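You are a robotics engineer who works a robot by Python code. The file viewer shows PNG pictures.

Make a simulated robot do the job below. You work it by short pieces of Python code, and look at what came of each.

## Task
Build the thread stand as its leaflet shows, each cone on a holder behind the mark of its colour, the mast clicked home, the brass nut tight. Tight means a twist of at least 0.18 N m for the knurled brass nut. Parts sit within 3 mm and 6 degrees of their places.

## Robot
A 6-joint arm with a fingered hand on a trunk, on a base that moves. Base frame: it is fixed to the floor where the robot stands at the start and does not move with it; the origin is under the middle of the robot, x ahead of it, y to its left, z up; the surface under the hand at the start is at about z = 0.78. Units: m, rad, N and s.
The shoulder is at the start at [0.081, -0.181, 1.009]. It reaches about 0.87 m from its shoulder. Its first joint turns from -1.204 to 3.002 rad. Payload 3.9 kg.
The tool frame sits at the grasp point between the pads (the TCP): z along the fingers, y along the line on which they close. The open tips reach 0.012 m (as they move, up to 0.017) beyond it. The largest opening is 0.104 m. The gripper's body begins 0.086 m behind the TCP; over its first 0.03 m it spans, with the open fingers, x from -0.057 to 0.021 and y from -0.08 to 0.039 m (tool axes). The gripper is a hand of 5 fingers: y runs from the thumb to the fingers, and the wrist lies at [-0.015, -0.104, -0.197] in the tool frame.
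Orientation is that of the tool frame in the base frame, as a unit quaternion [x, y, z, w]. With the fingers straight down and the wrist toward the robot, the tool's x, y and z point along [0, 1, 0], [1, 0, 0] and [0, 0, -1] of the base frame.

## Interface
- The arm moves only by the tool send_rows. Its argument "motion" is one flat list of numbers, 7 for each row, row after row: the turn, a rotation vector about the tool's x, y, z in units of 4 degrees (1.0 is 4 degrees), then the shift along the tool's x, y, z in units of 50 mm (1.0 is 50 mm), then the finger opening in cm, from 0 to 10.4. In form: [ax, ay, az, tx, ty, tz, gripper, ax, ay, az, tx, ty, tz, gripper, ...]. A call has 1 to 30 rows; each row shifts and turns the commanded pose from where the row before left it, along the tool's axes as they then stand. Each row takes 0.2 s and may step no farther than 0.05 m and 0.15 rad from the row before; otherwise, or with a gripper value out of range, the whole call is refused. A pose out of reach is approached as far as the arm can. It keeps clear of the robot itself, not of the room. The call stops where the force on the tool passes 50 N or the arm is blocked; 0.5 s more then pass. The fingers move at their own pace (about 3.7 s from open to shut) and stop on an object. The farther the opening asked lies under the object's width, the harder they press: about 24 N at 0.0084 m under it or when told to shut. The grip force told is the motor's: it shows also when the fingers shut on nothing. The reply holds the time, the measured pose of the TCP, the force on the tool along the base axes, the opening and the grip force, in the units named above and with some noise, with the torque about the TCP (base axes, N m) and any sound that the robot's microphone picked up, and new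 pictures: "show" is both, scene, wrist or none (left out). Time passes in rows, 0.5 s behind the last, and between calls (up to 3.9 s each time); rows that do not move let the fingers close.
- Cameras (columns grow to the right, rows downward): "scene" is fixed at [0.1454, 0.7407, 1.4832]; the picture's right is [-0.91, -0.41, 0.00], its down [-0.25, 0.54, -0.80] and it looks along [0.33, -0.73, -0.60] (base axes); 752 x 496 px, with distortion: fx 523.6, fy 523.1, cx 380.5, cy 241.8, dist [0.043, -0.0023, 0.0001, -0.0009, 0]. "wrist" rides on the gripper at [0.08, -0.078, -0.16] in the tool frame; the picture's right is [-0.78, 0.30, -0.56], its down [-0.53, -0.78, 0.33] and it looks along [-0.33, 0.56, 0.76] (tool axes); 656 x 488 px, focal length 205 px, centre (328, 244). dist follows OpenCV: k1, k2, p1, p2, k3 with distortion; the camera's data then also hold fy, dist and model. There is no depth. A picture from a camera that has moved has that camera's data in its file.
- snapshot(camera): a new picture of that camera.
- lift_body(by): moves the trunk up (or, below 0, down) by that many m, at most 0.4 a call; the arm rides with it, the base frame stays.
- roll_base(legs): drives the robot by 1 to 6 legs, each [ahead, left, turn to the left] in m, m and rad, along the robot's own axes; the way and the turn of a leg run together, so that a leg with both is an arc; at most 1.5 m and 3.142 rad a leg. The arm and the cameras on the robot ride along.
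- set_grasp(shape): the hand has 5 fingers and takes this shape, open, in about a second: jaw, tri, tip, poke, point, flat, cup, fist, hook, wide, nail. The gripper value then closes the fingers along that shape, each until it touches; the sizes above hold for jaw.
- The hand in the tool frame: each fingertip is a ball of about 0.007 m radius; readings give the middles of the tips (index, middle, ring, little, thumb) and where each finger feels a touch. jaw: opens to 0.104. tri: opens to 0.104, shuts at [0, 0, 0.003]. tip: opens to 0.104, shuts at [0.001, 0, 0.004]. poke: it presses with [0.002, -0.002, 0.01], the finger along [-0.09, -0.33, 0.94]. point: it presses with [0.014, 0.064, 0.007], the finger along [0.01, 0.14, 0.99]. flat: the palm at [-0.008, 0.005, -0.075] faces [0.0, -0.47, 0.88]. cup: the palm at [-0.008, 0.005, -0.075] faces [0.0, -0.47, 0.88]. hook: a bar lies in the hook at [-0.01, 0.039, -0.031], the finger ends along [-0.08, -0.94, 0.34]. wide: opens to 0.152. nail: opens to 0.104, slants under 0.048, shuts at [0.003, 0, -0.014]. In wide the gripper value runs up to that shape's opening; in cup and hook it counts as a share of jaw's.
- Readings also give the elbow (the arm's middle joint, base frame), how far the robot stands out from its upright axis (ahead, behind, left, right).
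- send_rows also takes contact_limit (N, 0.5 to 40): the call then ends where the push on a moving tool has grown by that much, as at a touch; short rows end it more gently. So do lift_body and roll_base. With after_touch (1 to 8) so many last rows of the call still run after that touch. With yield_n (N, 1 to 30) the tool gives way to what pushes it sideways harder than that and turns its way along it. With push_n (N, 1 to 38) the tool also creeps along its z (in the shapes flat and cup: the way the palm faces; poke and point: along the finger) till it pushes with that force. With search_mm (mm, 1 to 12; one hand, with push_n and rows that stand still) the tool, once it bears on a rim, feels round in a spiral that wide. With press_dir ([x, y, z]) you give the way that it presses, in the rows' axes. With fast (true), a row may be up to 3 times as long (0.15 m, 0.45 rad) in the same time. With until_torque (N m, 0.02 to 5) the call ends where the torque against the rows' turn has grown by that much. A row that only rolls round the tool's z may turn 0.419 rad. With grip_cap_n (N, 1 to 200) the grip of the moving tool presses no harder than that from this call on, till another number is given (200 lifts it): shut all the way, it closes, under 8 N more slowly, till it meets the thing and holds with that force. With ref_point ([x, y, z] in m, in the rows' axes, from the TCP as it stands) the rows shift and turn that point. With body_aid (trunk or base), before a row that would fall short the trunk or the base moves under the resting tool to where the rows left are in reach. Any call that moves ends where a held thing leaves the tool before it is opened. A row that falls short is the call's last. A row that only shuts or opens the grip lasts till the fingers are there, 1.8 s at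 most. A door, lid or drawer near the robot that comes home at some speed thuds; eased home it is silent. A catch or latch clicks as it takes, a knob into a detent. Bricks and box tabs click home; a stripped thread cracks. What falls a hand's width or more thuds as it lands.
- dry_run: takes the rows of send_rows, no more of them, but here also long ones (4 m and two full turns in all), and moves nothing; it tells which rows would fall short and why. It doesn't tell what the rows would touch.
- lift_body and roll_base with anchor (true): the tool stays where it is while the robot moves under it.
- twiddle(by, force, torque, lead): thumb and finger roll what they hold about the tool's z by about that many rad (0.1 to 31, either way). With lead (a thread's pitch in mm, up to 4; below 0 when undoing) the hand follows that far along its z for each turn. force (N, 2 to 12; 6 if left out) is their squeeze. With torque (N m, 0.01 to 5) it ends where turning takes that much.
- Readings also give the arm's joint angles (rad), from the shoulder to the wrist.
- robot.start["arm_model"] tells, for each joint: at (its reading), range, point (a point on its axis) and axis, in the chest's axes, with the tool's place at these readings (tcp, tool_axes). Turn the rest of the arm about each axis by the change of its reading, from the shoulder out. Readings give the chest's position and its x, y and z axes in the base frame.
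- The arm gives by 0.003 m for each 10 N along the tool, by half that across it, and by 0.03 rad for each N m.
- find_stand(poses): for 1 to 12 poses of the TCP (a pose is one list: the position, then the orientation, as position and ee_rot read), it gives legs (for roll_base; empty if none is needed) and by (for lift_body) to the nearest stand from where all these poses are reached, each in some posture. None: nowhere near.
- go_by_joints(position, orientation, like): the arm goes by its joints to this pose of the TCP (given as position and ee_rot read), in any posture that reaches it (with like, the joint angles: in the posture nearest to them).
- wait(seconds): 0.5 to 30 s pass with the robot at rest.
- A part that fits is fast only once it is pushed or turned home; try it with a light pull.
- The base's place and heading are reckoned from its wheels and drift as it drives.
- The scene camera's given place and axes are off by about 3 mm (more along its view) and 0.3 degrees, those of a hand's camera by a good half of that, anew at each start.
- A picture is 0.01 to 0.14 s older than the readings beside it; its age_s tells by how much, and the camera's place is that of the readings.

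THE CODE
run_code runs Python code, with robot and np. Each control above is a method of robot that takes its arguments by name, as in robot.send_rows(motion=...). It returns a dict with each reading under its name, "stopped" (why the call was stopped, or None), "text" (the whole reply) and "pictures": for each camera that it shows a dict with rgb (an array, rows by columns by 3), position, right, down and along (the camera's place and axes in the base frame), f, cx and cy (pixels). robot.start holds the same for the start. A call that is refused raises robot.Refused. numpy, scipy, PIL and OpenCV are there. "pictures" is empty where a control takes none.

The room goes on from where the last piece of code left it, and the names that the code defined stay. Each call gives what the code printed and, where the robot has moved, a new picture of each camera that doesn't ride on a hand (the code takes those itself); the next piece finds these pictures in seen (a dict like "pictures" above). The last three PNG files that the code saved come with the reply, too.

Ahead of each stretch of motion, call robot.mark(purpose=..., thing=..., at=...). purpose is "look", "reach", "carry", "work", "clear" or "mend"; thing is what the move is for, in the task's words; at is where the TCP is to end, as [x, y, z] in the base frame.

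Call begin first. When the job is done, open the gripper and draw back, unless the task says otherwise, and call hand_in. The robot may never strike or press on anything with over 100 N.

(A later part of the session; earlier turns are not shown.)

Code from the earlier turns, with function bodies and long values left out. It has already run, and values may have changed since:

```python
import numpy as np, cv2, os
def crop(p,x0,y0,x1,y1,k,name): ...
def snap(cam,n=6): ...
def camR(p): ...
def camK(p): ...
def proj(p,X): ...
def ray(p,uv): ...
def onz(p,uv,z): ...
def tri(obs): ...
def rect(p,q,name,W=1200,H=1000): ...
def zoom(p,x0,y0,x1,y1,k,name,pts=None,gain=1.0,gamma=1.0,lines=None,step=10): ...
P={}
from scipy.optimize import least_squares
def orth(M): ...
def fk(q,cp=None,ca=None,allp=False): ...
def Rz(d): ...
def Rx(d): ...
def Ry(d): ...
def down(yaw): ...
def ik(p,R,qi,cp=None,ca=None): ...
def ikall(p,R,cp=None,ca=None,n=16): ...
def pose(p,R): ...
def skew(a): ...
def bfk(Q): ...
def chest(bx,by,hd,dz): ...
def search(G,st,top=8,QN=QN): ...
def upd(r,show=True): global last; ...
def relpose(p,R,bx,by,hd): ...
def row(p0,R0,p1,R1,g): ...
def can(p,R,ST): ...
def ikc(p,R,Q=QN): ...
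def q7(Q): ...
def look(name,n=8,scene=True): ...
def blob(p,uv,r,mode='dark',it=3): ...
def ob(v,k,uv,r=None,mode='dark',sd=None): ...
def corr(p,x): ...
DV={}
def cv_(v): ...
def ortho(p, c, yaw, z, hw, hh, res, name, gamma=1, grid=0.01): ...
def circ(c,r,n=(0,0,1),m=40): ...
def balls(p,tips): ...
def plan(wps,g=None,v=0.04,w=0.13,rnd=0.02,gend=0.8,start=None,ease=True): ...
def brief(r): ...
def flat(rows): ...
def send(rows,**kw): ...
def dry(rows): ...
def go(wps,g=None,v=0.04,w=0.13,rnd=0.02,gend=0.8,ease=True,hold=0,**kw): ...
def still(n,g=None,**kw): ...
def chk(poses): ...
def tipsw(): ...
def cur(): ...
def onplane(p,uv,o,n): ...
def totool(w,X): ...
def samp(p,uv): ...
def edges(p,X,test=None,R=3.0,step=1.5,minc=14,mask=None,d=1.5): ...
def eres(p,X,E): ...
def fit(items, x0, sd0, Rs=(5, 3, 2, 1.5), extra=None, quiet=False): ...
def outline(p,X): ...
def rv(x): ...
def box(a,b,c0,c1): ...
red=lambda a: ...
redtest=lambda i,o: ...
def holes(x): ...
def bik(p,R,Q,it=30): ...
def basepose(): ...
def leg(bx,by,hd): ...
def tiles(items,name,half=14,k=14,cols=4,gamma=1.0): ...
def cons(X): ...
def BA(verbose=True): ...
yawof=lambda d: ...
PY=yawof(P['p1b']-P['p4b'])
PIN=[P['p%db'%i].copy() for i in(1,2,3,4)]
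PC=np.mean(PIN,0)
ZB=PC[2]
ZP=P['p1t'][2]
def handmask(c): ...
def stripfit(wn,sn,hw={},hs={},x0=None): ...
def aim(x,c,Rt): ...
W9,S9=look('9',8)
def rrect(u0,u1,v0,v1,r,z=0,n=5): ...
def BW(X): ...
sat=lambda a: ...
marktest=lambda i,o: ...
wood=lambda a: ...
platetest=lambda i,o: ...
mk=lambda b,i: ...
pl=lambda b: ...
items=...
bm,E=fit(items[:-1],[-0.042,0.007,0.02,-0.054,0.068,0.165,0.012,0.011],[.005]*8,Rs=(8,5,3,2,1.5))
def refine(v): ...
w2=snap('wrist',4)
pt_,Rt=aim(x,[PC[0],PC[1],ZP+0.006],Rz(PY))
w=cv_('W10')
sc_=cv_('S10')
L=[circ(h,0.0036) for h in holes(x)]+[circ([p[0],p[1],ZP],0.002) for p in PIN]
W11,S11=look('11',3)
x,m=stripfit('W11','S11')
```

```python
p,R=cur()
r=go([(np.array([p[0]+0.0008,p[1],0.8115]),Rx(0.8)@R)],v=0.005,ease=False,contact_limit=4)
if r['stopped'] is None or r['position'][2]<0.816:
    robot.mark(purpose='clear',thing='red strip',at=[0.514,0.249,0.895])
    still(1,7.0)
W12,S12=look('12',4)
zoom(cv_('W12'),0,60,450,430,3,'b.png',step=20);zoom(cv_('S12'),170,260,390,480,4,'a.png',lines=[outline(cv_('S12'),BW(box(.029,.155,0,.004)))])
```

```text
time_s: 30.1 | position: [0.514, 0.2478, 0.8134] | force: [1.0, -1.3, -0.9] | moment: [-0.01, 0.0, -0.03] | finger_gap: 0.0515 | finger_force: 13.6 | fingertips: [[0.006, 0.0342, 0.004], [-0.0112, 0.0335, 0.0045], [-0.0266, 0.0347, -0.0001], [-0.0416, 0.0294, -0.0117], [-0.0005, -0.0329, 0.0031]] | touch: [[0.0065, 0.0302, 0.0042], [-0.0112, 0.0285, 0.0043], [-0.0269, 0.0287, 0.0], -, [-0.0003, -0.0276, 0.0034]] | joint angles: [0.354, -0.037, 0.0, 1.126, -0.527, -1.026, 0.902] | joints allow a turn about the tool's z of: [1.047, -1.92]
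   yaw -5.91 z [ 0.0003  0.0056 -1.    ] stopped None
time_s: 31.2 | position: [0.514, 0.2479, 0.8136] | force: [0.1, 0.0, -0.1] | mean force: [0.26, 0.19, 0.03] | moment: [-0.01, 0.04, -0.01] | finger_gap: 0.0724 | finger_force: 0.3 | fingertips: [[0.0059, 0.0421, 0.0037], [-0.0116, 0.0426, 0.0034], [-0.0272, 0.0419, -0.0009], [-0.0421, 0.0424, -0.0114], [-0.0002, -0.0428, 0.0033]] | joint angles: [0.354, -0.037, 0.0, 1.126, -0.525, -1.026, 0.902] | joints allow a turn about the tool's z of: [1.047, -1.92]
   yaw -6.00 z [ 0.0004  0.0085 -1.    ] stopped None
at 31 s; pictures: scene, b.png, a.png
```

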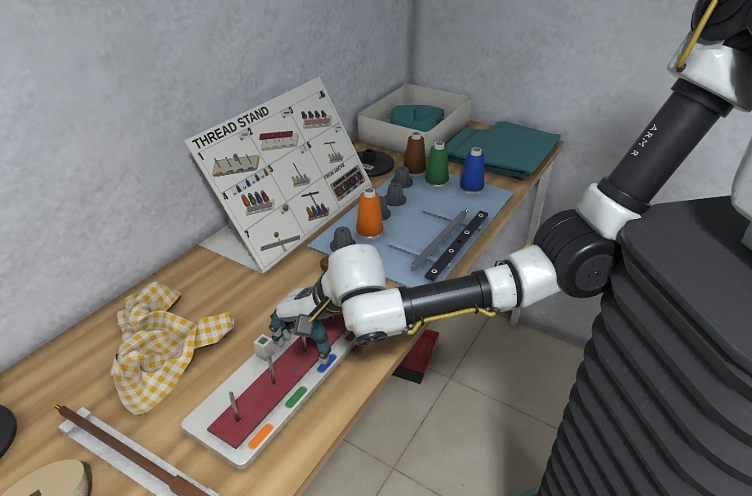

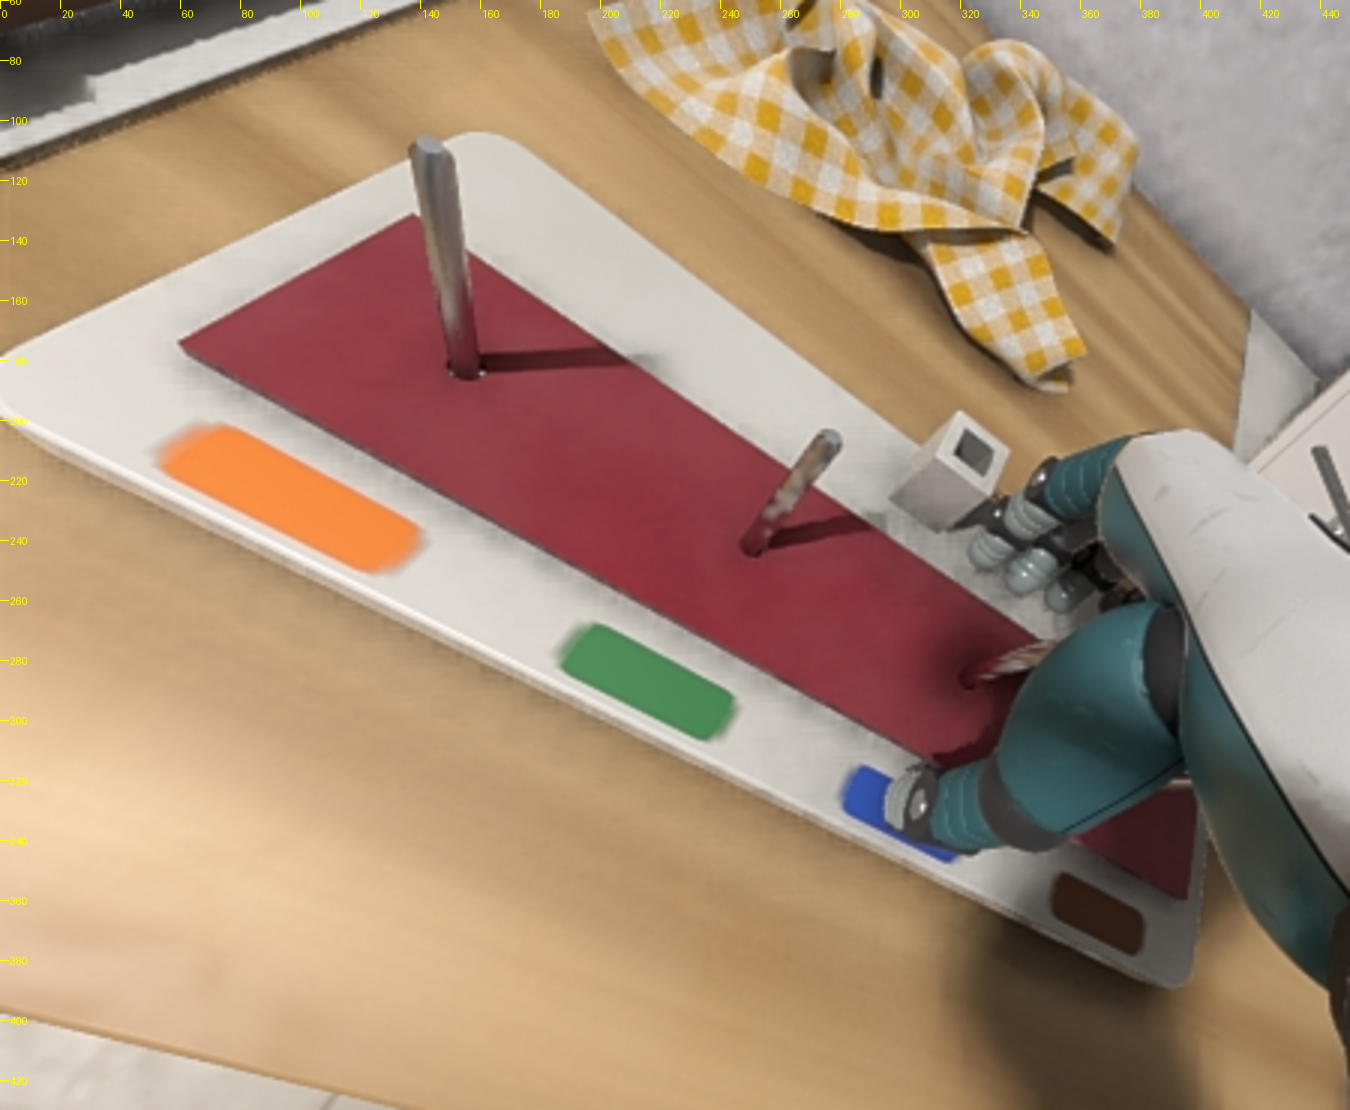

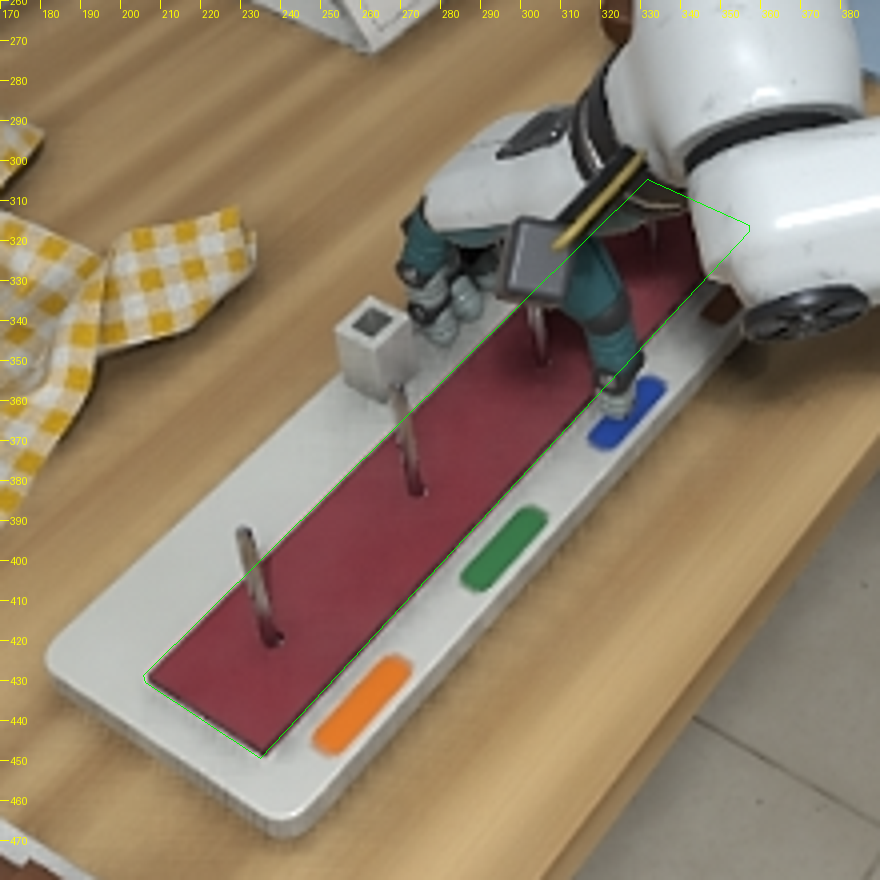

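```python
refine('W12')
w=cv_('W12');so=(P['sock']-PC)@Rz(PY);print(so)
def sq(c,h,z): return BW([[c[0]+a*h,c[1]+b*h,z] for a,b in[(1,1),(-1,1),(-1,-1),(1,-1),(1,1)]])
L=[sq(so,0.011,so[2]),sq(so,0.0063,so[2]),sq(so,0.011,0)]
tiles([(w,(318,214),L),(cv_('W11'),(306,226),L),(cv_('S12'),(263,345),L),(w,(318,214)),(cv_('W11'),(306,226)),(cv_('S12'),(263,345))],'a.png',half=20,k=12,cols=3)
def ring(r,z,n=32): t=np.arange(n)*2*np.pi/n;return np.c_[r*np.cos(t),r*np.sin(t),np.full(n,z)]
ZM=P['m1'][2]
dark=lambda i,o:(i.mean(-1)<o.mean(-1)-15)&(sat(i)<25)
for k,vs in(('HA',('W3','W5','S0','W0')),('HB',('W4','W5','W0'))):
    y,E=fit([(cv_(v),lambda x:np.r_[ring(x[2],0),ring(x[2],x[3])]+[x[0],x[1],ZM],dict(test=dark)) for v in vs],[P[k][0],P[k][1],0.026,0.003],[.002,.002,.003,.002]);print(k,y,P[k])
org=lambda i,o:(i[...,0]>2*i[...,2])&(i[...,0]>1.45*i[...,1])&(o[...,0]<1.4*o[...,1])
cm=lambda x:np.r_[ring(x[2],x[4]),ring(x[3],x[5])]+[x[0],x[1],ZM]
y,E=fit([(cv_(v),cm,dict(test=org)) for v in('W3','W4','S0','W0')],[P['or'][0],P['or'][1],0.029,0.02,0.012,0.098],[.002,.002,.003,.003,.005,.005]);print(y,P['or'],ZM)
L=[circ([*P['HB'][:2],ZM],0.026),circ([*P['HB'][:2],ZM+0.003],0.026),circ(P['HB'],0.0135),circ([*P['HB'][:2],ZM+0.003],0.019),outline(cv_('W4'),cm(y)),circ(P['or'],0.0115),circ([*P['or'][:2],ZM],0.026)]
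zoom(cv_('W4'),240,85,370,230,7,'b.png',lines=L,gamma=0.7)
```

```text
edges [(62, 0.06), (45, 0.07), (23, 0.08), (29, 0.09), (161, 0.09)]
W12 pose fix [-0.0018 -0.0016  0.0004 -0.001   0.007  -0.0002]
[0.0539 0.0006 0.0351]
  edges [(50, 0.17), (81, 0.34), (36, 0.2), (40, 0.17)]
HA [ 0.6051 -0.0643  0.0286  0.0054] [ 0.6046 -0.0644  0.8279]
  edges [(56, 0.12), (56, 0.12), (38, 0.23)]
HB [ 0.5869 -0.2137  0.0288  0.0047] [ 0.5861 -0.2131  0.8279]
  edges [(74, 0.13), (161, 0.18), (70, 0.14), (71, 0.33)]
[ 0.5744 -0.1387  0.0312  0.0206  0.0107  0.0977] [ 0.5746 -0.1376  0.8963] 0.7847957035532599
at 31 s; pictures: a.png, b.png
```

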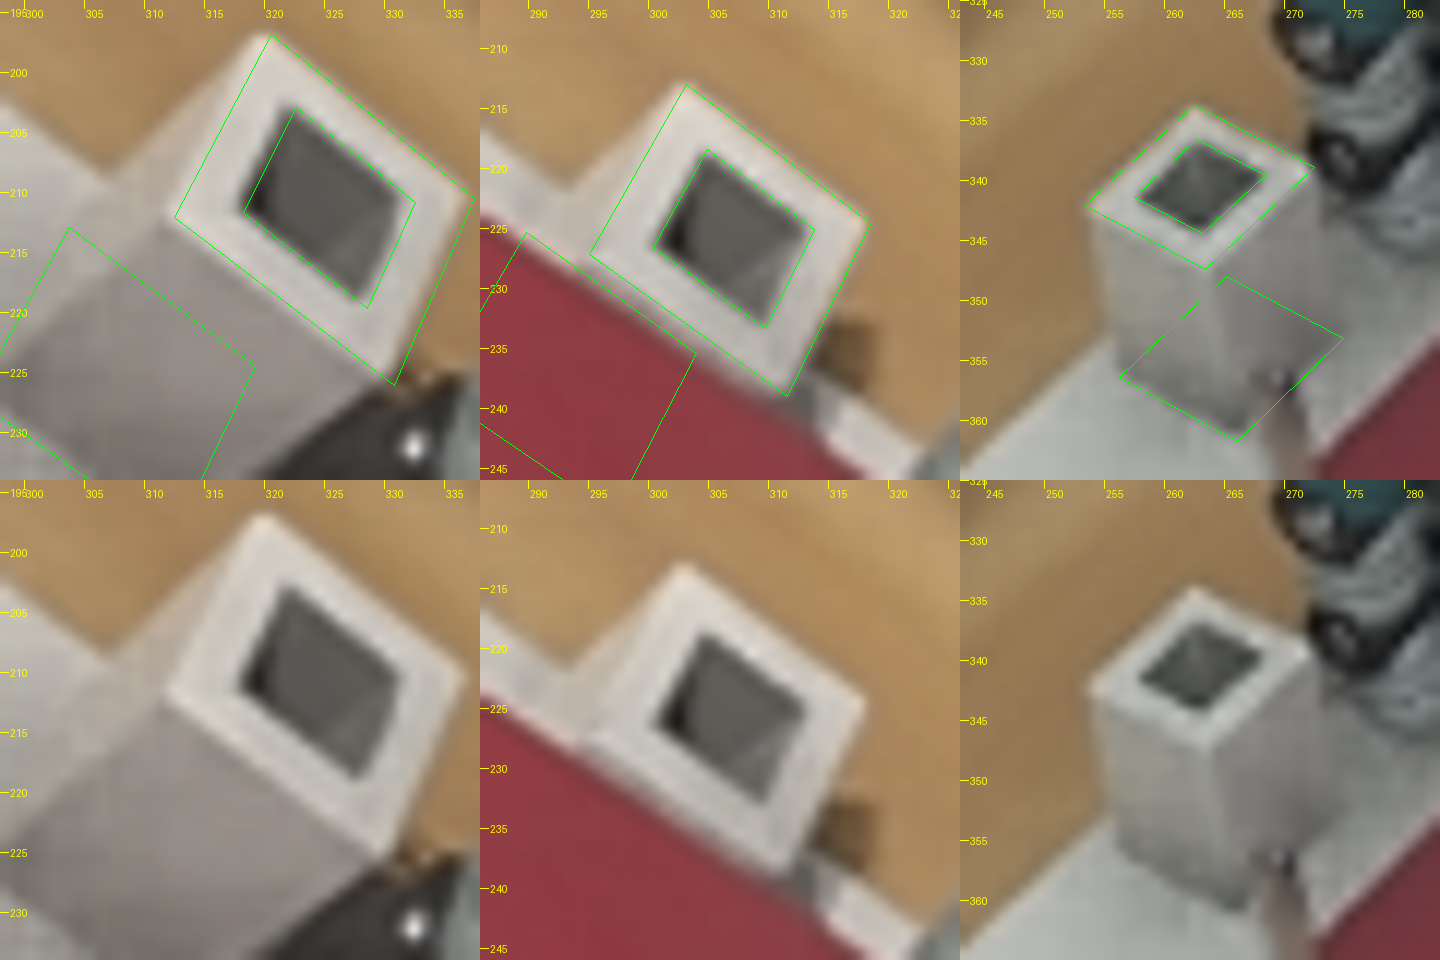

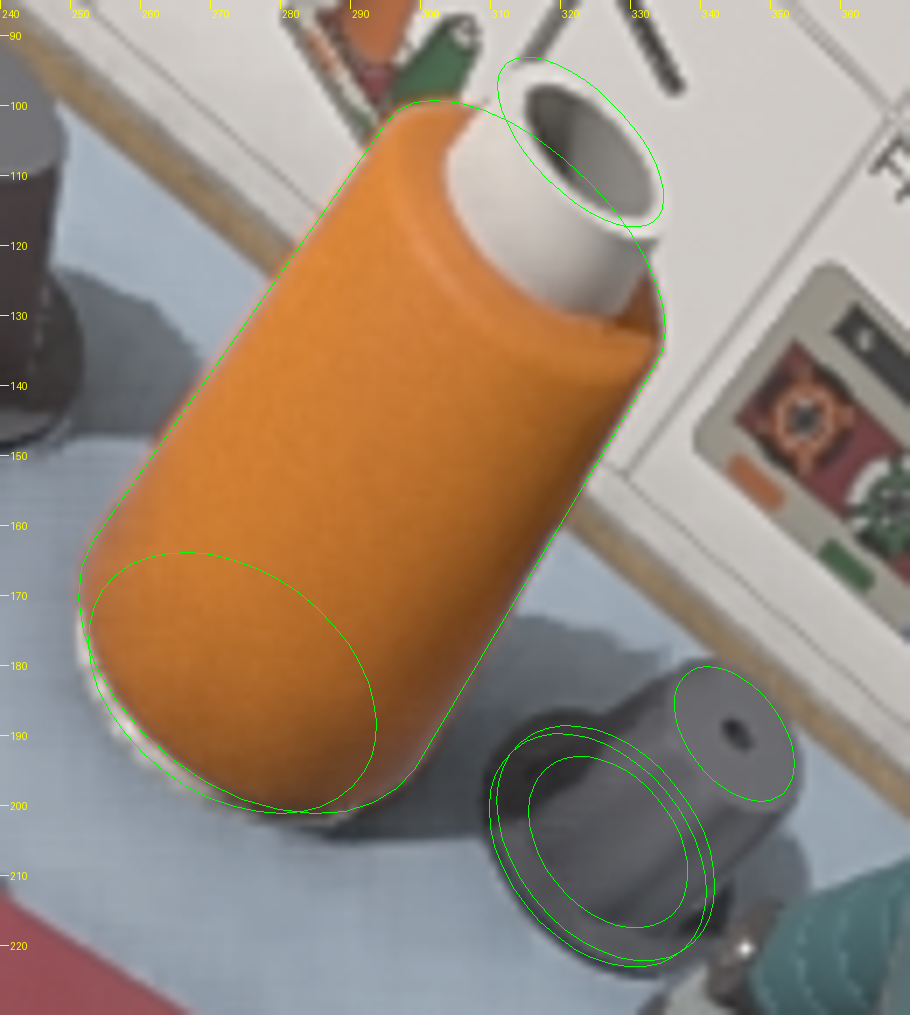

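```python
SOCK=BW([0.0539,0.0006,0.035])
def grasp_pt(c,yaw,z,off=(-0.0025,0.0008)):
    R=down(yaw);p=np.array([c[0],c[1],z])-R@[off[0],off[1],0];return p,R
HP={'A':np.array([0.6049,-0.0644]),'B':np.array([0.5865,-0.2134]),'C':P['HC'][:2].copy(),'D':P['HD'][:2].copy()}
g,Rg=grasp_pt(HP['A'],10,0.817)
p,R=cur()
wp=[(p+[0,0,0.092],R),((0.575,0.07,0.90),down(6)),(g+[0.002,0.012,0.062],Rg),g+[0,0,0.035]]
rows,ps=plan(wp,5.0,rnd=0.015);print(len(rows),chk(ps),dry(rows))
robot.mark(purpose='reach',thing='first holder',at=[float(v) for v in g])
go(wp,5.0,rnd=0.015)
W13,S13=look('13',4);w=cv_('W13')
zoom(w,230,170,430,370,5,'a.png',lines=[circ(P['HA'],0.0145),circ([*HP['A'],ZM],0.0287)],gamma=0.75);print(g)
```

```text
13 ([0.103, 0.111, 0.119, 0.121, 0.122, 0.121, 0.119, 0.115, 0.108, 0.096, 0.084, 0.079, 0.077], array([ 0.1 ,  0.75,  1.25,  0.57, -0.81,  0.31])) every row is in reach
time_s: 34.9 | position: [0.6055, -0.0607, 0.85] | force: [0.0, -0.3, 1.0] | moment: [0.0, 0.0, 0.0] | finger_gap: 0.0498 | finger_force: 0.0 | fingertips: [[0.0062, 0.0314, 0.0035], [-0.0104, 0.0316, 0.0046], [-0.0269, 0.033, 0.0001], [-0.0421, 0.0357, -0.0119], [0.0006, -0.0336, 0.0029]] | joint angles: [0.089, 0.745, 0.0, 1.276, 0.539, -0.824, 0.337] | joints allow a turn about the tool's z of: [1.745, -0.873]
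   yaw 9.98 z [-0.0023 -0.0059 -1.    ] stopped None
[ 0.6037 -0.0621  0.817 ]
at 35 s; pictures: scene, a.png
```

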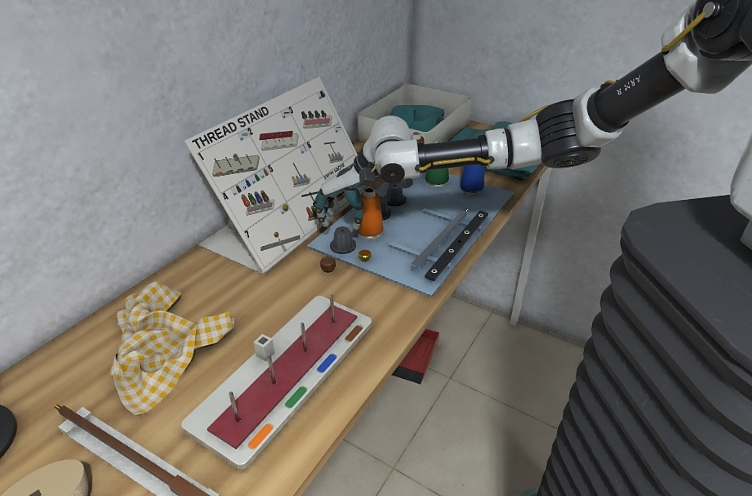

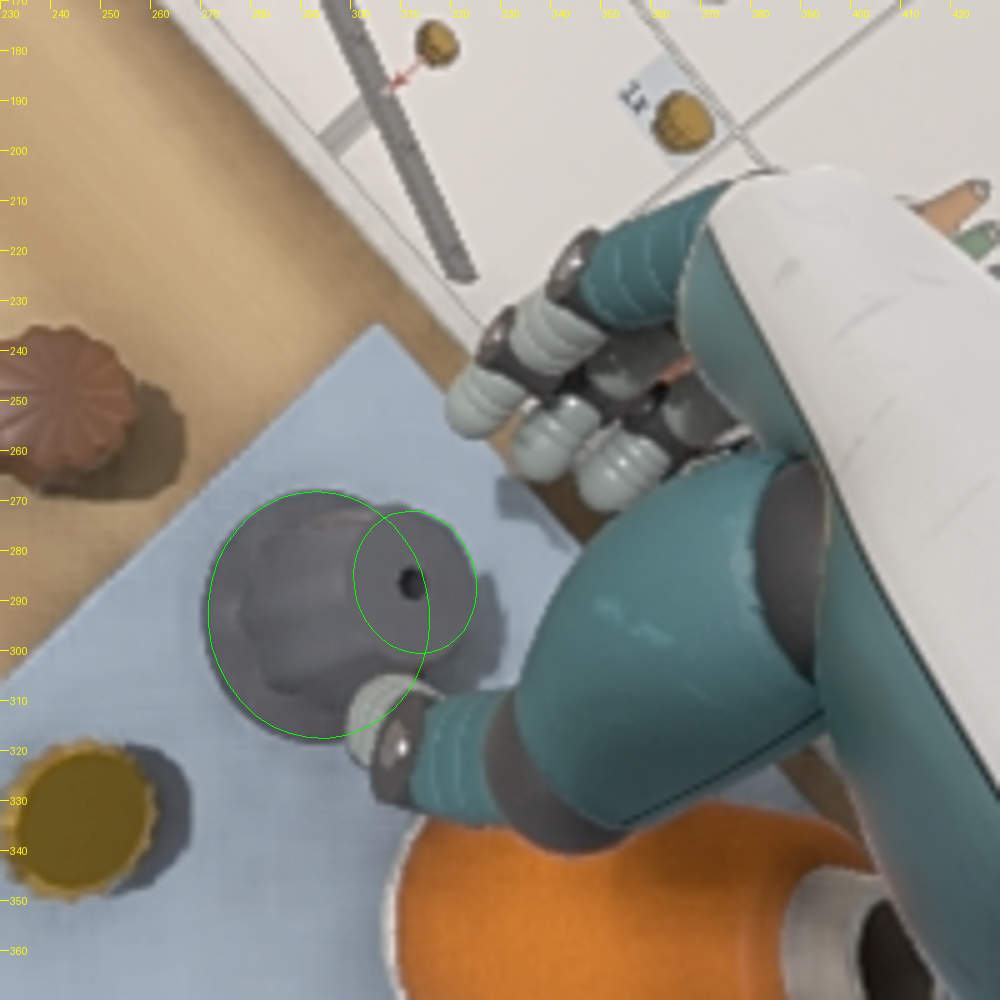

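```python
ZH=P['HA'][2]
def hole_xy(wn,c):
    w=cv_(wn);uv=blob(w,proj(w,[c[0],c[1],ZH])[0],6);X=onz(w,uv,ZH);print('hole seen at',X,'expected',c);return X[:2]
c=hole_xy('W13',HP['A']);g,Rg=grasp_pt(c,10,0.817)
r=go([(g+[0,0,0.015],Rg),g],v=0.012,rnd=0.004)
still(2,2.0,grip_cap_n=10)
W14,S14=look('14',4);w=cv_('W14')
zoom(w,260,200,400,340,6,'a.png',lines=[circ(P['HA'],0.0145),circ([*HP['A'],ZM],0.0287)],gamma=0.75)
zoom(cv_('S14'),300,175,400,275,8,'b.png',lines=[circ(P['HA'],0.0145),circ([*HP['A'],ZM],0.0287)],gamma=0.75)
```

```text
hole seen at [ 0.6033 -0.0635  0.8279] expected [ 0.6049 -0.0644]
time_s: 36.2 | position: [0.6011, -0.0616, 0.8195] | force: [0.8, 0.1, 0.5] | moment: [0.0, -0.01, 0.01] | finger_gap: 0.0498 | finger_force: 0.0 | fingertips: [[0.0062, 0.0314, 0.0035], [-0.0104, 0.0316, 0.0046], [-0.0269, 0.033, 0.0001], [-0.0421, 0.0357, -0.0119], [0.0006, -0.0336, 0.0029]] | joint angles: [0.117, 0.691, 0.0, 1.168, 0.538, -0.742, 0.274] | joints allow a turn about the tool's z of: [1.571, -0.698]
   yaw 9.98 z [ 0.0008  0.0072 -1.    ] stopped None
time_s: 37.5 | position: [0.6009, -0.0619, 0.8196] | force: [-0.4, 0.3, 0.5] | mean force: [0.0, 0.18, 0.17] | moment: [0.03, -0.02, -0.01] | finger_gap: 0.0289 | finger_force: 10.0 | fingertips: [[0.0059, 0.0218, 0.0036], [-0.0117, 0.0219, 0.0034], [-0.0272, 0.0156, -0.0006], [-0.0422, 0.0177, -0.0122], [0.0, -0.0235, 0.0032]] | touch: [[0.0051, 0.0171, 0.0056], [-0.0087, 0.0178, 0.005], -, -, [-0.0002, -0.0175, 0.0033]] | joint angles: [0.115, 0.693, 0.0, 1.169, 0.538, -0.742, 0.276] | joints allow a turn about the tool's z of: [1.571, -0.698]
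   yaw 9.90 z [ 0.0008  0.0072 -1.    ] stopped None
at 38 s; pictures: scene, a.png, b.png
```

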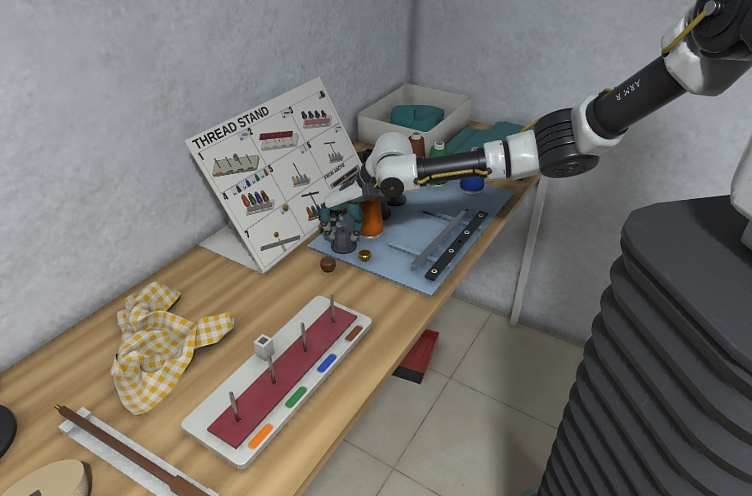

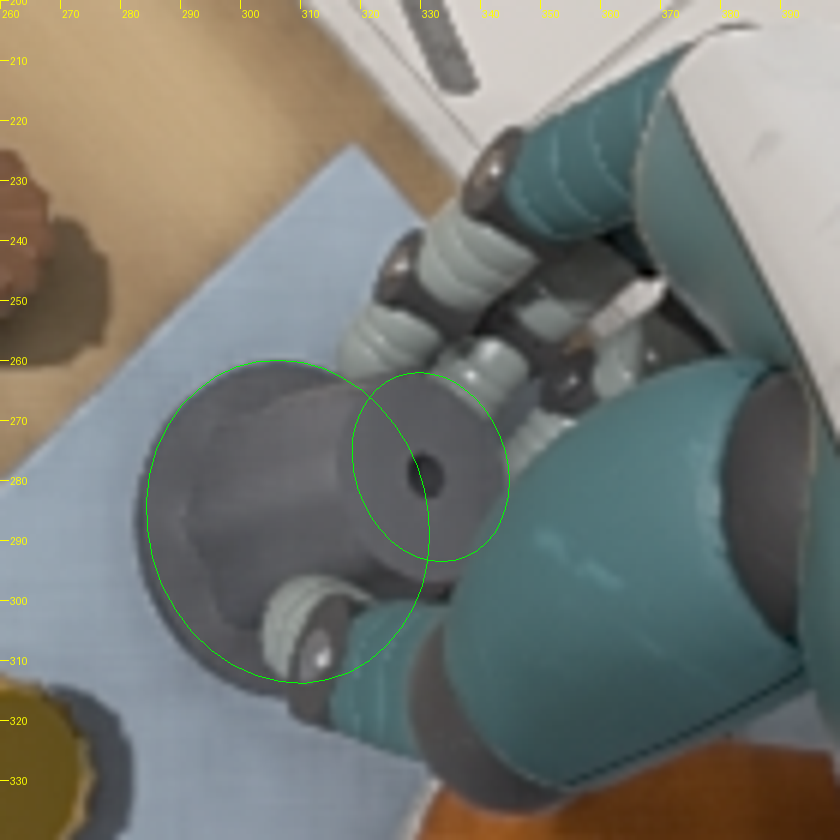

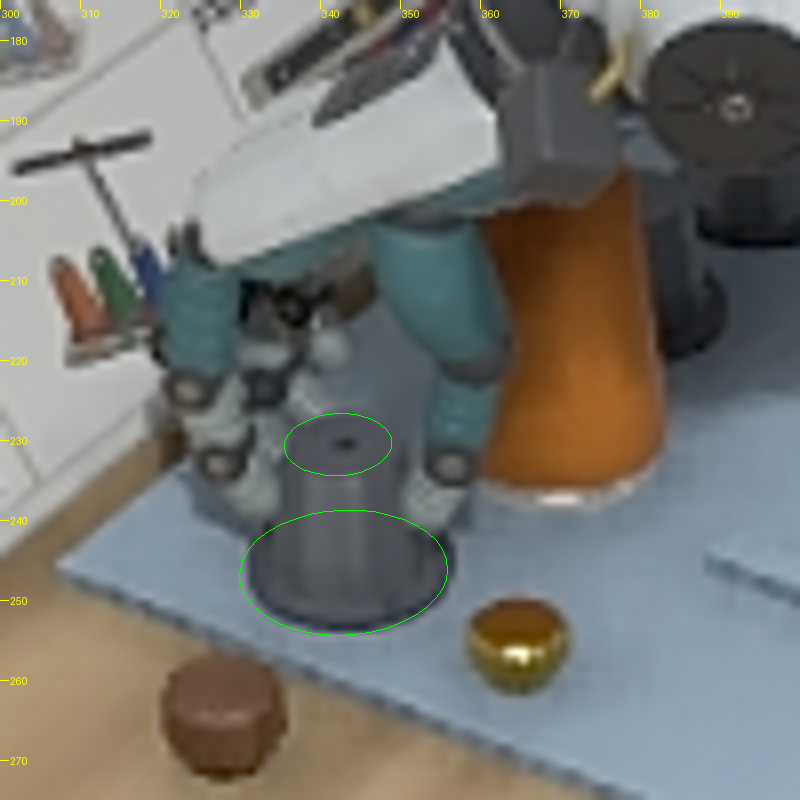

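```python
def holder_model(x): return x[:3]+np.r_[ring(HR,0),ring(HR,0.004)]@rv([x[3],x[4],0]).T
def holder_top(x): return x[:3]+rv([x[3],x[4],0])@[0,0,HH]
HR=0.0287;HH=ZH-ZM
grey=lambda i,o:(sat(i)<0.25*i.max(-1)+3)&(i.mean(-1)<125)&((o.mean(-1)>i.mean(-1)+12)|red(o))
def holderfit(wn,sn,off,pin=None,name='a.png'):
    w=cv_(wn);sc=cv_(sn);x0=np.r_[w['tcp']+w['R']@off,0,0]
    tp=w['tcp']+np.array(w['last']['fingertips'])@w['R'].T
    def fm(p,r):
        uv=proj(p,np.r_[tp,tp-0.015*w['R'][:,2]]);return lambda c:np.linalg.norm(uv-c,axis=1).min()>r
    uw=blob(w,proj(w,holder_top(x0))[0],6.5);fw=fm(w,12)
    ex=lambda x:(proj(w,holder_top(x))[0]-uw)/0.12
    x,E=fit([(w,holder_model,dict(test=grey,mask=lambda c:fw(c) and c[0]<322,step=3)),(sc,holder_model,dict(test=grey,mask=fm(sc,7),step=2))],x0,[.004]*3+[.05]*2,extra=ex)
    print('holder bottom',x[:3],'tilt',np.degrees(x[3:5]),'in tool',totool(w,x[:3]))
    if pin is not None: print('  bottom-pin',np.round((x[:3]-[*pin[:2],ZP])*1e3,1),'top-pin',np.round((holder_top(x)[:2]-pin[:2])*1e3,1))
    L=[circ(holder_top(x),0.0034)]+([circ([*pin[:2],ZB+0.004],0.003),circ([*pin[:2],ZP],0.002)] if pin is not None else [])
    tiles([(p,proj(p,x[:3])[0],L+[outline(p,holder_model(x))]) for p in(w,sc)],name,half=42,k=9,gamma=0.75)
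    return x
off=totool(cv_('W14'),[0.6033,-0.064,ZM]);print(off)
Rp=down(35);tp=np.array([*PIN[0][:2],ZP+0.014])-Rp@off
p,R=cur()
wp=[(p+[0.002,0.004,0.05],R),(np.array([0.595,0.04,0.92]),down(14)),(tp+[0.008,-0.05,0.012],down(32)),(tp,Rp)]
rows,ps=plan(wp,rnd=0.018);print(len(rows),chk(ps),dry(rows))
robot.mark(purpose='carry',thing='first holder',at=[float(tp[0]),float(tp[1]),0.834])
go(wp,rnd=0.018)
W15,S15=look('15',4);refine('W15');x=holderfit('W15','S15',off,PIN[0])
zoom(cv_('W15'),100,100,500,488,2.5,'b.png',step=20)
```

```text
[-0.0027  0.0019  0.0348]
16 ([0.075, 0.08, 0.088, 0.096, 0.103, 0.11, 0.116, 0.121, 0.124, 0.125, 0.125, 0.124, 0.118, 0.109, 0.1, 0.097], array([ 0.67, -0.13,  1.01, -0.15, -1.05,  0.09])) every row is in reach
time_s: 42.0 | position: [0.533, 0.3969, 0.9105] | force: [-1.2, 0.4, 0.3] | moment: [0.01, -0.02, -0.02] | finger_gap: 0.0281 | finger_force: 10.3 | fingertips: [[0.0067, 0.0216, 0.0048], [-0.0113, 0.022, 0.0042], [-0.0272, 0.0156, -0.0006], [-0.0422, 0.0177, -0.0122], [0.0, -0.0235, 0.0032]] | touch: [[0.0058, 0.0169, 0.0055], [-0.0079, 0.0177, 0.0047], -, -, [0.0011, -0.0172, 0.0039]] | joint angles: [0.654, -0.129, 0.0, 1.04, -0.159, -1.052, 0.082] | joints allow a turn about the tool's z of: [1.047, -1.047]
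   yaw 35.23 z [ 0.0026 -0.0036 -1.    ] stopped None
  edges [(27, 0.11), (29, 0.08), (34, 0.12), 0, (85, 0.21)]
W15 pose fix [ 0.0065  0.0002  0.0015 -0.0058 -0.0171  0.003 ]
  edges [(28, 0.19), (36, 0.27)]
holder bottom [0.5366 0.3941 0.8746] tilt [-0.3893  2.6321] in tool [-0.0042  0.0013  0.036 ]
  bottom-pin [-0.2 -4.4 10. ] top-pin [ 1.8 -4.1]
at 42 s; pictures: scene, a.png, b.png
```

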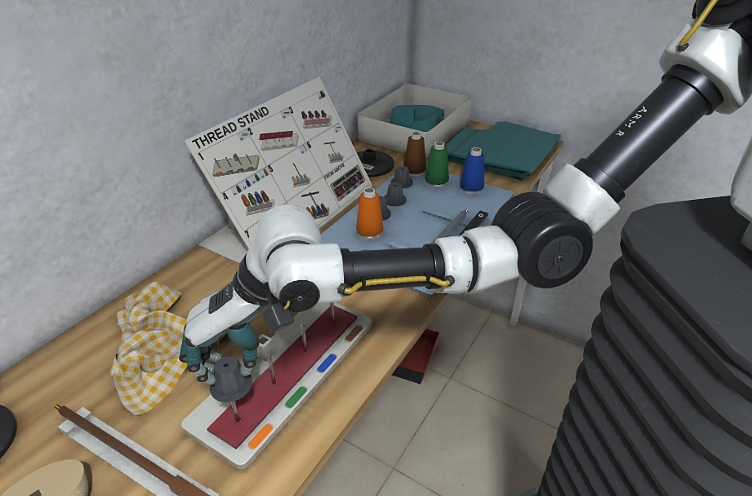

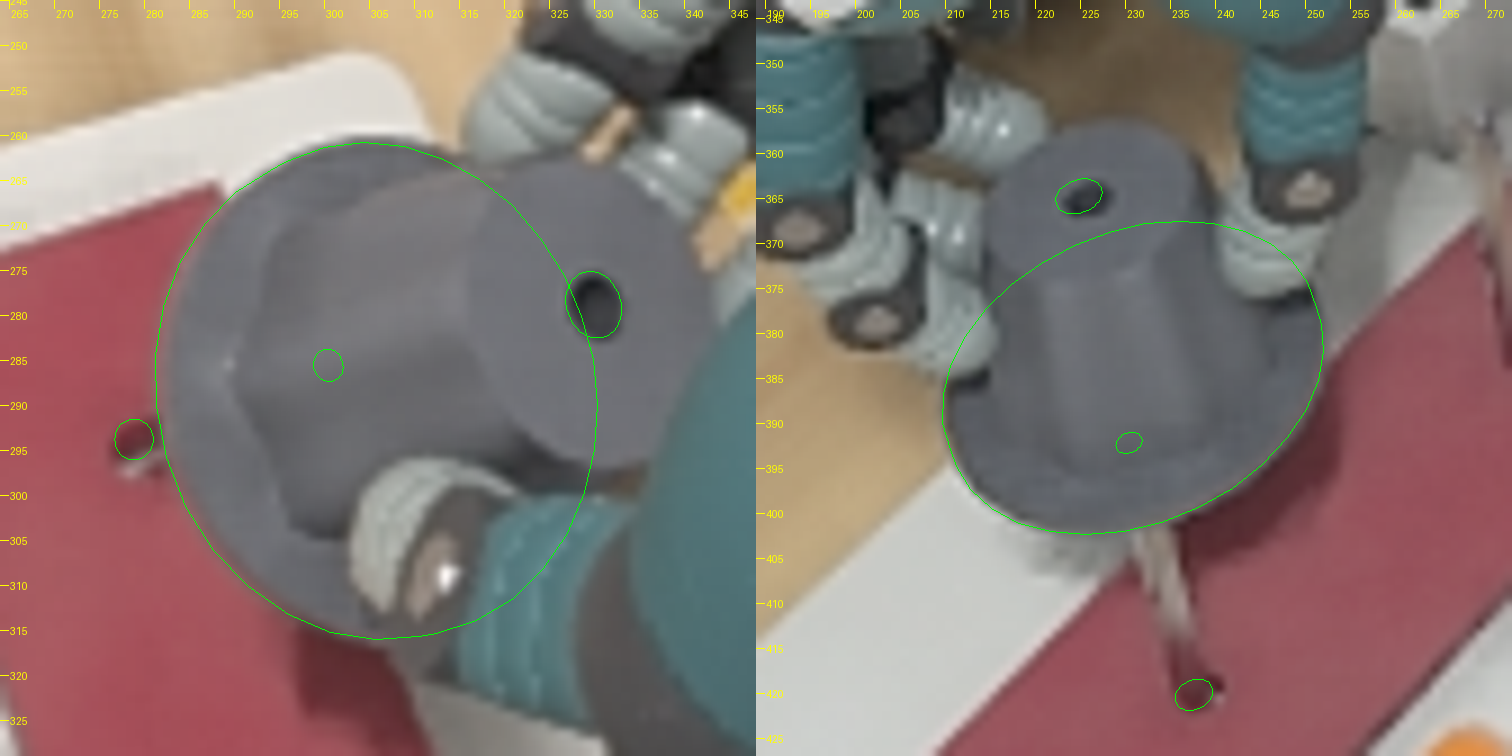

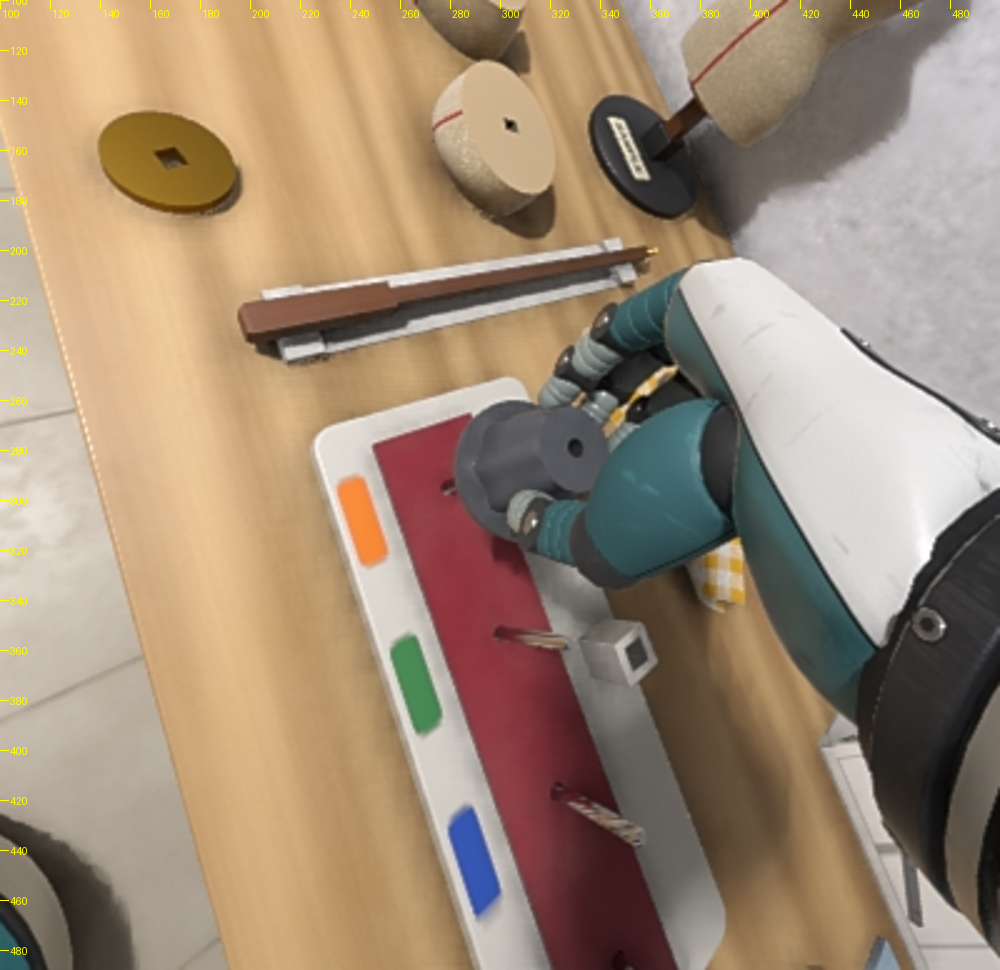

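```python
sockm=lambda h:BW([[0.0539+a*h,0.0006+b*h,0.035] for a,b in[(1,1),(-1,1),(-1,-1),(1,-1)]])
def refine(v,pts=None,quiet=False):
    DV.pop(v,None);p=cv_(v);c=p['position'];R=camR(p);O=[]
    for i in range(4):
        C=mk(bm,i).mean(0)
        if ((mk(bm,i)-c)@R[2]).min()<0.03: continue
        uv=proj(p,mk(bm,i))
        if uv.min()<4 or uv[:,0].max()>652 or uv[:,1].max()>484: continue
        m=lambda y:BW(rrect(bm[0]+y[0]-y[2],bm[0]+y[0]+y[2],0.12-0.08*i+y[1]-y[3],0.12-0.08*i+y[1]+y[3],0.002))
        try: y,E=fit([(p,m,dict(test=marktest,d=2.5))],[0,0,bm[1],bm[2]],[.003,.003,.0003,.0005],quiet=True)
        except Exception: continue
        per=np.linalg.norm(np.diff(np.r_[uv,uv[:1]],axis=0),axis=1).sum()
        if len(E[0])*1.5>0.85*per: O.append((C,proj(p,m(y).mean(0))[0]))
    if (SOCK-c)@R[2]>0.03:
        uv=proj(p,sockm(0.0062))
        if uv.min()>4 and uv[:,0].max()<652 and uv[:,1].max()<484:
            m=lambda y:sockm(y[2])+[y[0],y[1],0]
            y,E=fit([(p,m,dict(test=lambda i,o:(o.mean(-1)>1.3*i.mean(-1))&(sat(o)<25)&(sat(i)<25),step=1))],[0,0,0.0062],[.002,.002,.0002],Rs=(3,2,1.5),quiet=True)
            per=np.linalg.norm(np.diff(np.r_[uv,uv[:1]],axis=0),axis=1).sum()
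            if len(E[0])>0.75*per: O.append((SOCK,proj(p,m(y).mean(0))[0]))
    O+=pts or []
    if not O: print('no refs');return
    X=np.array([o[0] for o in O]);U=np.array([o[1] for o in O])
    f=lambda d:np.r_[((proj(corr(p,np.r_[d,0,0]),X)-U)/0.25).ravel(),d/([.0008]*3+[.002]*3)]
    r=least_squares(f,np.zeros(6),x_scale=0.001);DV[v]=r.x
    if not quiet: print(v,'refs',len(O),'raw',np.round((proj(p,X)-U).ravel(),1),'left',np.round(r.fun[:-6]*.25,1),'fix',r.x)
for v in('W8','W9','W10','W11','W12','W15'): refine(v)
x=holderfit('W15','S15',off,PIN[0])
w=cv_('W15');zoom(w,260,270,380,450,6,'b.png',lines=[circ([*q[:2],ZP],0.002) for q in PIN]+[circ([*q[:2],ZB+.004],0.003) for q in PIN])
```

```text
W8 refs 4 raw [-1.3 -0.6 -1.  -0.4 -0.7 -0.3 -0.   0. ] left [ 0.  -0.  -0.1 -0.1 -0.2 -0.1  0.3  0.1] fix [-0.0003 -0.0006 -0.0007 -0.0001  0.      0.0004]
W9 refs 4 raw [-0.4 -0.9 -0.4 -0.6 -0.5 -0.5  0.  -0. ] left [ 0.  -0.1 -0.  -0.  -0.3 -0.1  0.2  0.2] fix [-0.0002 -0.0006 -0.0004 -0.0003  0.0005  0.0011]
W10 refs 4 raw [ 1.3 -2.5 -0.2 -2.8  0.  -2.4  0.3 -1.9] left [ 0.3  0.1 -0.6 -0.3 -0.1 -0.1  0.3  0.1] fix [-0.0004 -0.0018  0.0006  0.0012  0.0019  0.001 ]
W11 refs 5 raw [ 0.8 -2.   0.6 -1.5  0.5 -1.1  0.7 -0.7  0.9 -0.2] left [-0.1 -0.2 -0.1 -0.2 -0.  -0.2  0.3 -0.   0.1  0.7] fix [ 0.0007 -0.001  -0.0002 -0.0002  0.0008  0.0025]
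W12 refs 4 raw [-0.5 -2.8 -0.6 -2.2 -0.  -1.2  0.2 -0.9] left [-0.  -0.1 -0.3 -0.3  0.2 -0.2  0.1  0.6] fix [-0.     -0.0014 -0.0003 -0.     -0.      0.0023]
W15 refs 4 raw [ 1.   0.3  0.9 -0.1  1.5  1.6  0.5  0.6] left [ 0.1 -0.1 -0.  -0.7  0.5  0.6 -0.5  0.1] fix [ 0.0009 -0.0003 -0.0004 -0.0022  0.0012 -0.0004]
  edges [(29, 0.17), (36, 0.08)]
holder bottom [0.5342 0.3958 0.8788] tilt [-1.1738 -0.6234] in tool [-0.0014  0.0004  0.0317]
  bottom-pin [-2.6 -2.6 14.3] top-pin [-3.  -1.7]
at 42 s; pictures: a.png, b.png
```

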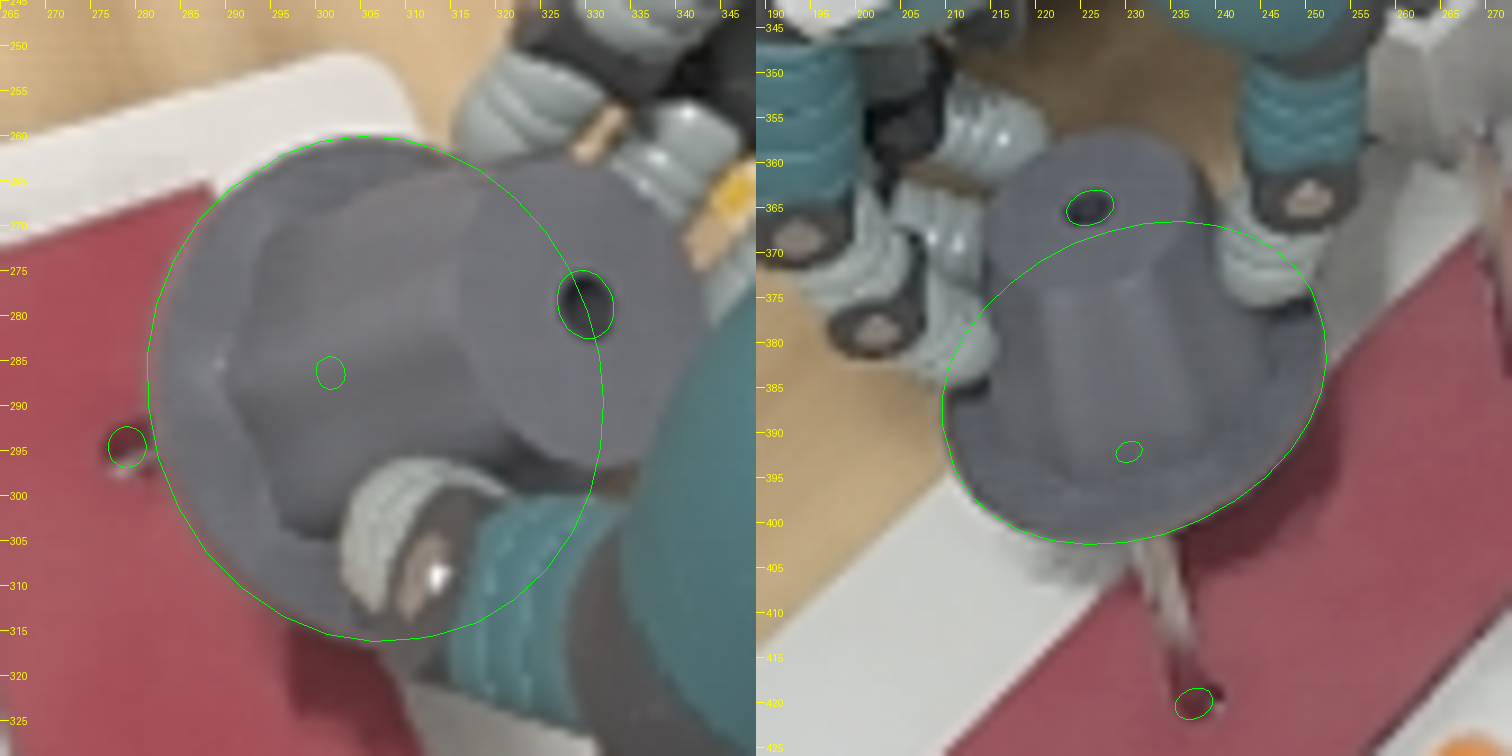

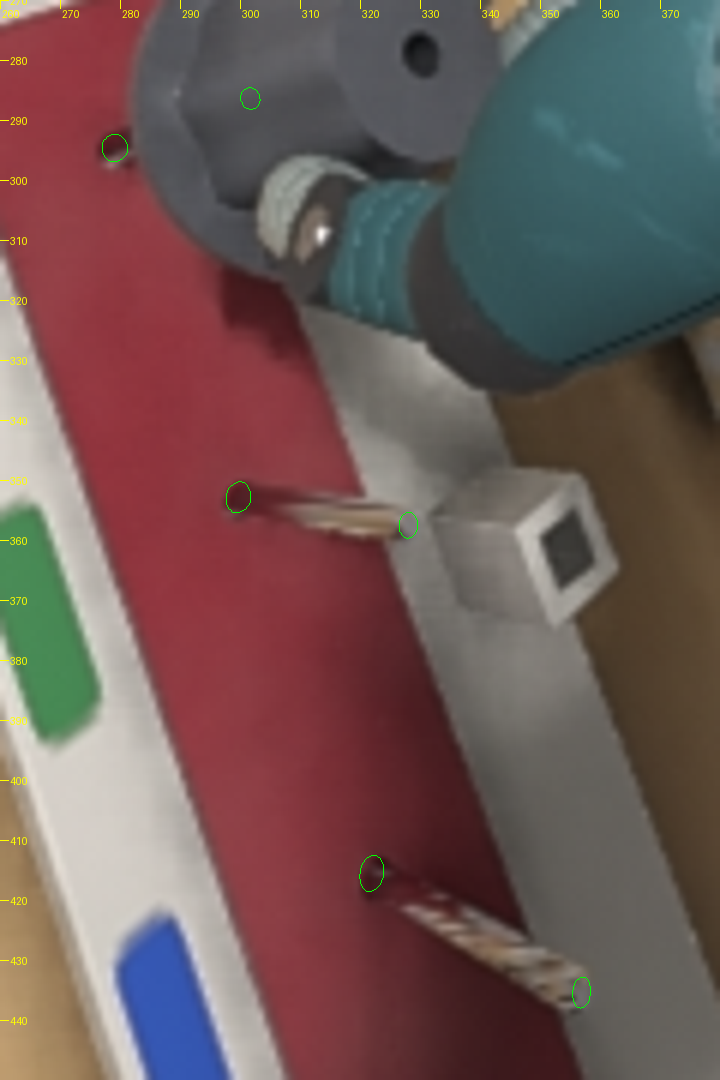

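```python
def refs(v):
    p=cv_(v);c=p['position'];R=camR(p);O={};H,W=p['rgb'].shape[:2]
    ok=lambda X:((X-c)@R[2]).min()>0.03 and proj(p,X).min()>4 and proj(p,X)[:,0].max()<W-4 and proj(p,X)[:,1].max()<H-4
    per=lambda X:np.linalg.norm(np.diff(proj(p,np.r_[X,X[:1]]),axis=0),axis=1).sum()
    for i in range(4):
        if not ok(mk(bm,i)): continue
        m=lambda y:BW(rrect(bm[0]+y[0]-y[2],bm[0]+y[0]+y[2],0.12-0.08*i+y[1]-y[3],0.12-0.08*i+y[1]+y[3],0.002))
        try: y,E=fit([(p,m,dict(test=marktest,d=2.5))],[0,0,bm[1],bm[2]],[.003,.003,.0003,.0005],quiet=True)
        except Exception: continue
        if len(E[0])*1.5>0.9*per(mk(bm,i)): O['k%d'%(i+1)]=proj(p,m(y).mean(0))[0]
    if ok(sockm(0.0062)):
        m=lambda y:sockm(y[2])+[y[0],y[1],0]
        y,E=fit([(p,m,dict(test=lambda i,o:(o.mean(-1)>1.3*i.mean(-1))&(sat(o)<25)&(sat(i)<25),step=1))],[0,0,0.0062],[.002,.002,.0002],Rs=(3,2,1.5),quiet=True)
        if len(E[0])>0.75*per(sockm(.0062)): O['sock']=proj(p,m(y).mean(0))[0]
    return O
for v in('S0','W1','W2','W3','W8','W9','W10','W11','W12','W15'):
    O=refs(v);print(v,list(O))
    for k,uv in O.items(): ob(v,k,uv,sd=0.15 if v[0]=='S' or k=='sock' else 0.25)
tiles([(W12,(143,110)),(W12,(276,207)),(W11,(152,156)),(W11,(261,229)),(W15,(326,357)),(W15,(355,435)),(W15,(279,294)),(W15,(300,353))],'a.png',half=10,k=19,gamma=0.8)
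```

```text
S0 ['k1', 'k2', 'k3', 'k4', 'sock']
W1 ['k3', 'sock']
W2 ['k1', 'k3', 'sock']
W3 ['k4']
W8 ['k1', 'k2', 'k3', 'k4']
W9 ['k1', 'k2', 'k3', 'k4']
W10 ['k1', 'k2', 'k3', 'k4']
W11 ['k1', 'k2', 'k3', 'k4', 'sock']
W12 ['k1', 'k2', 'k4', 'sock']
W15 ['k1', 'k2', 'k3', 'sock']
at 42 s; pictures: a.png
```

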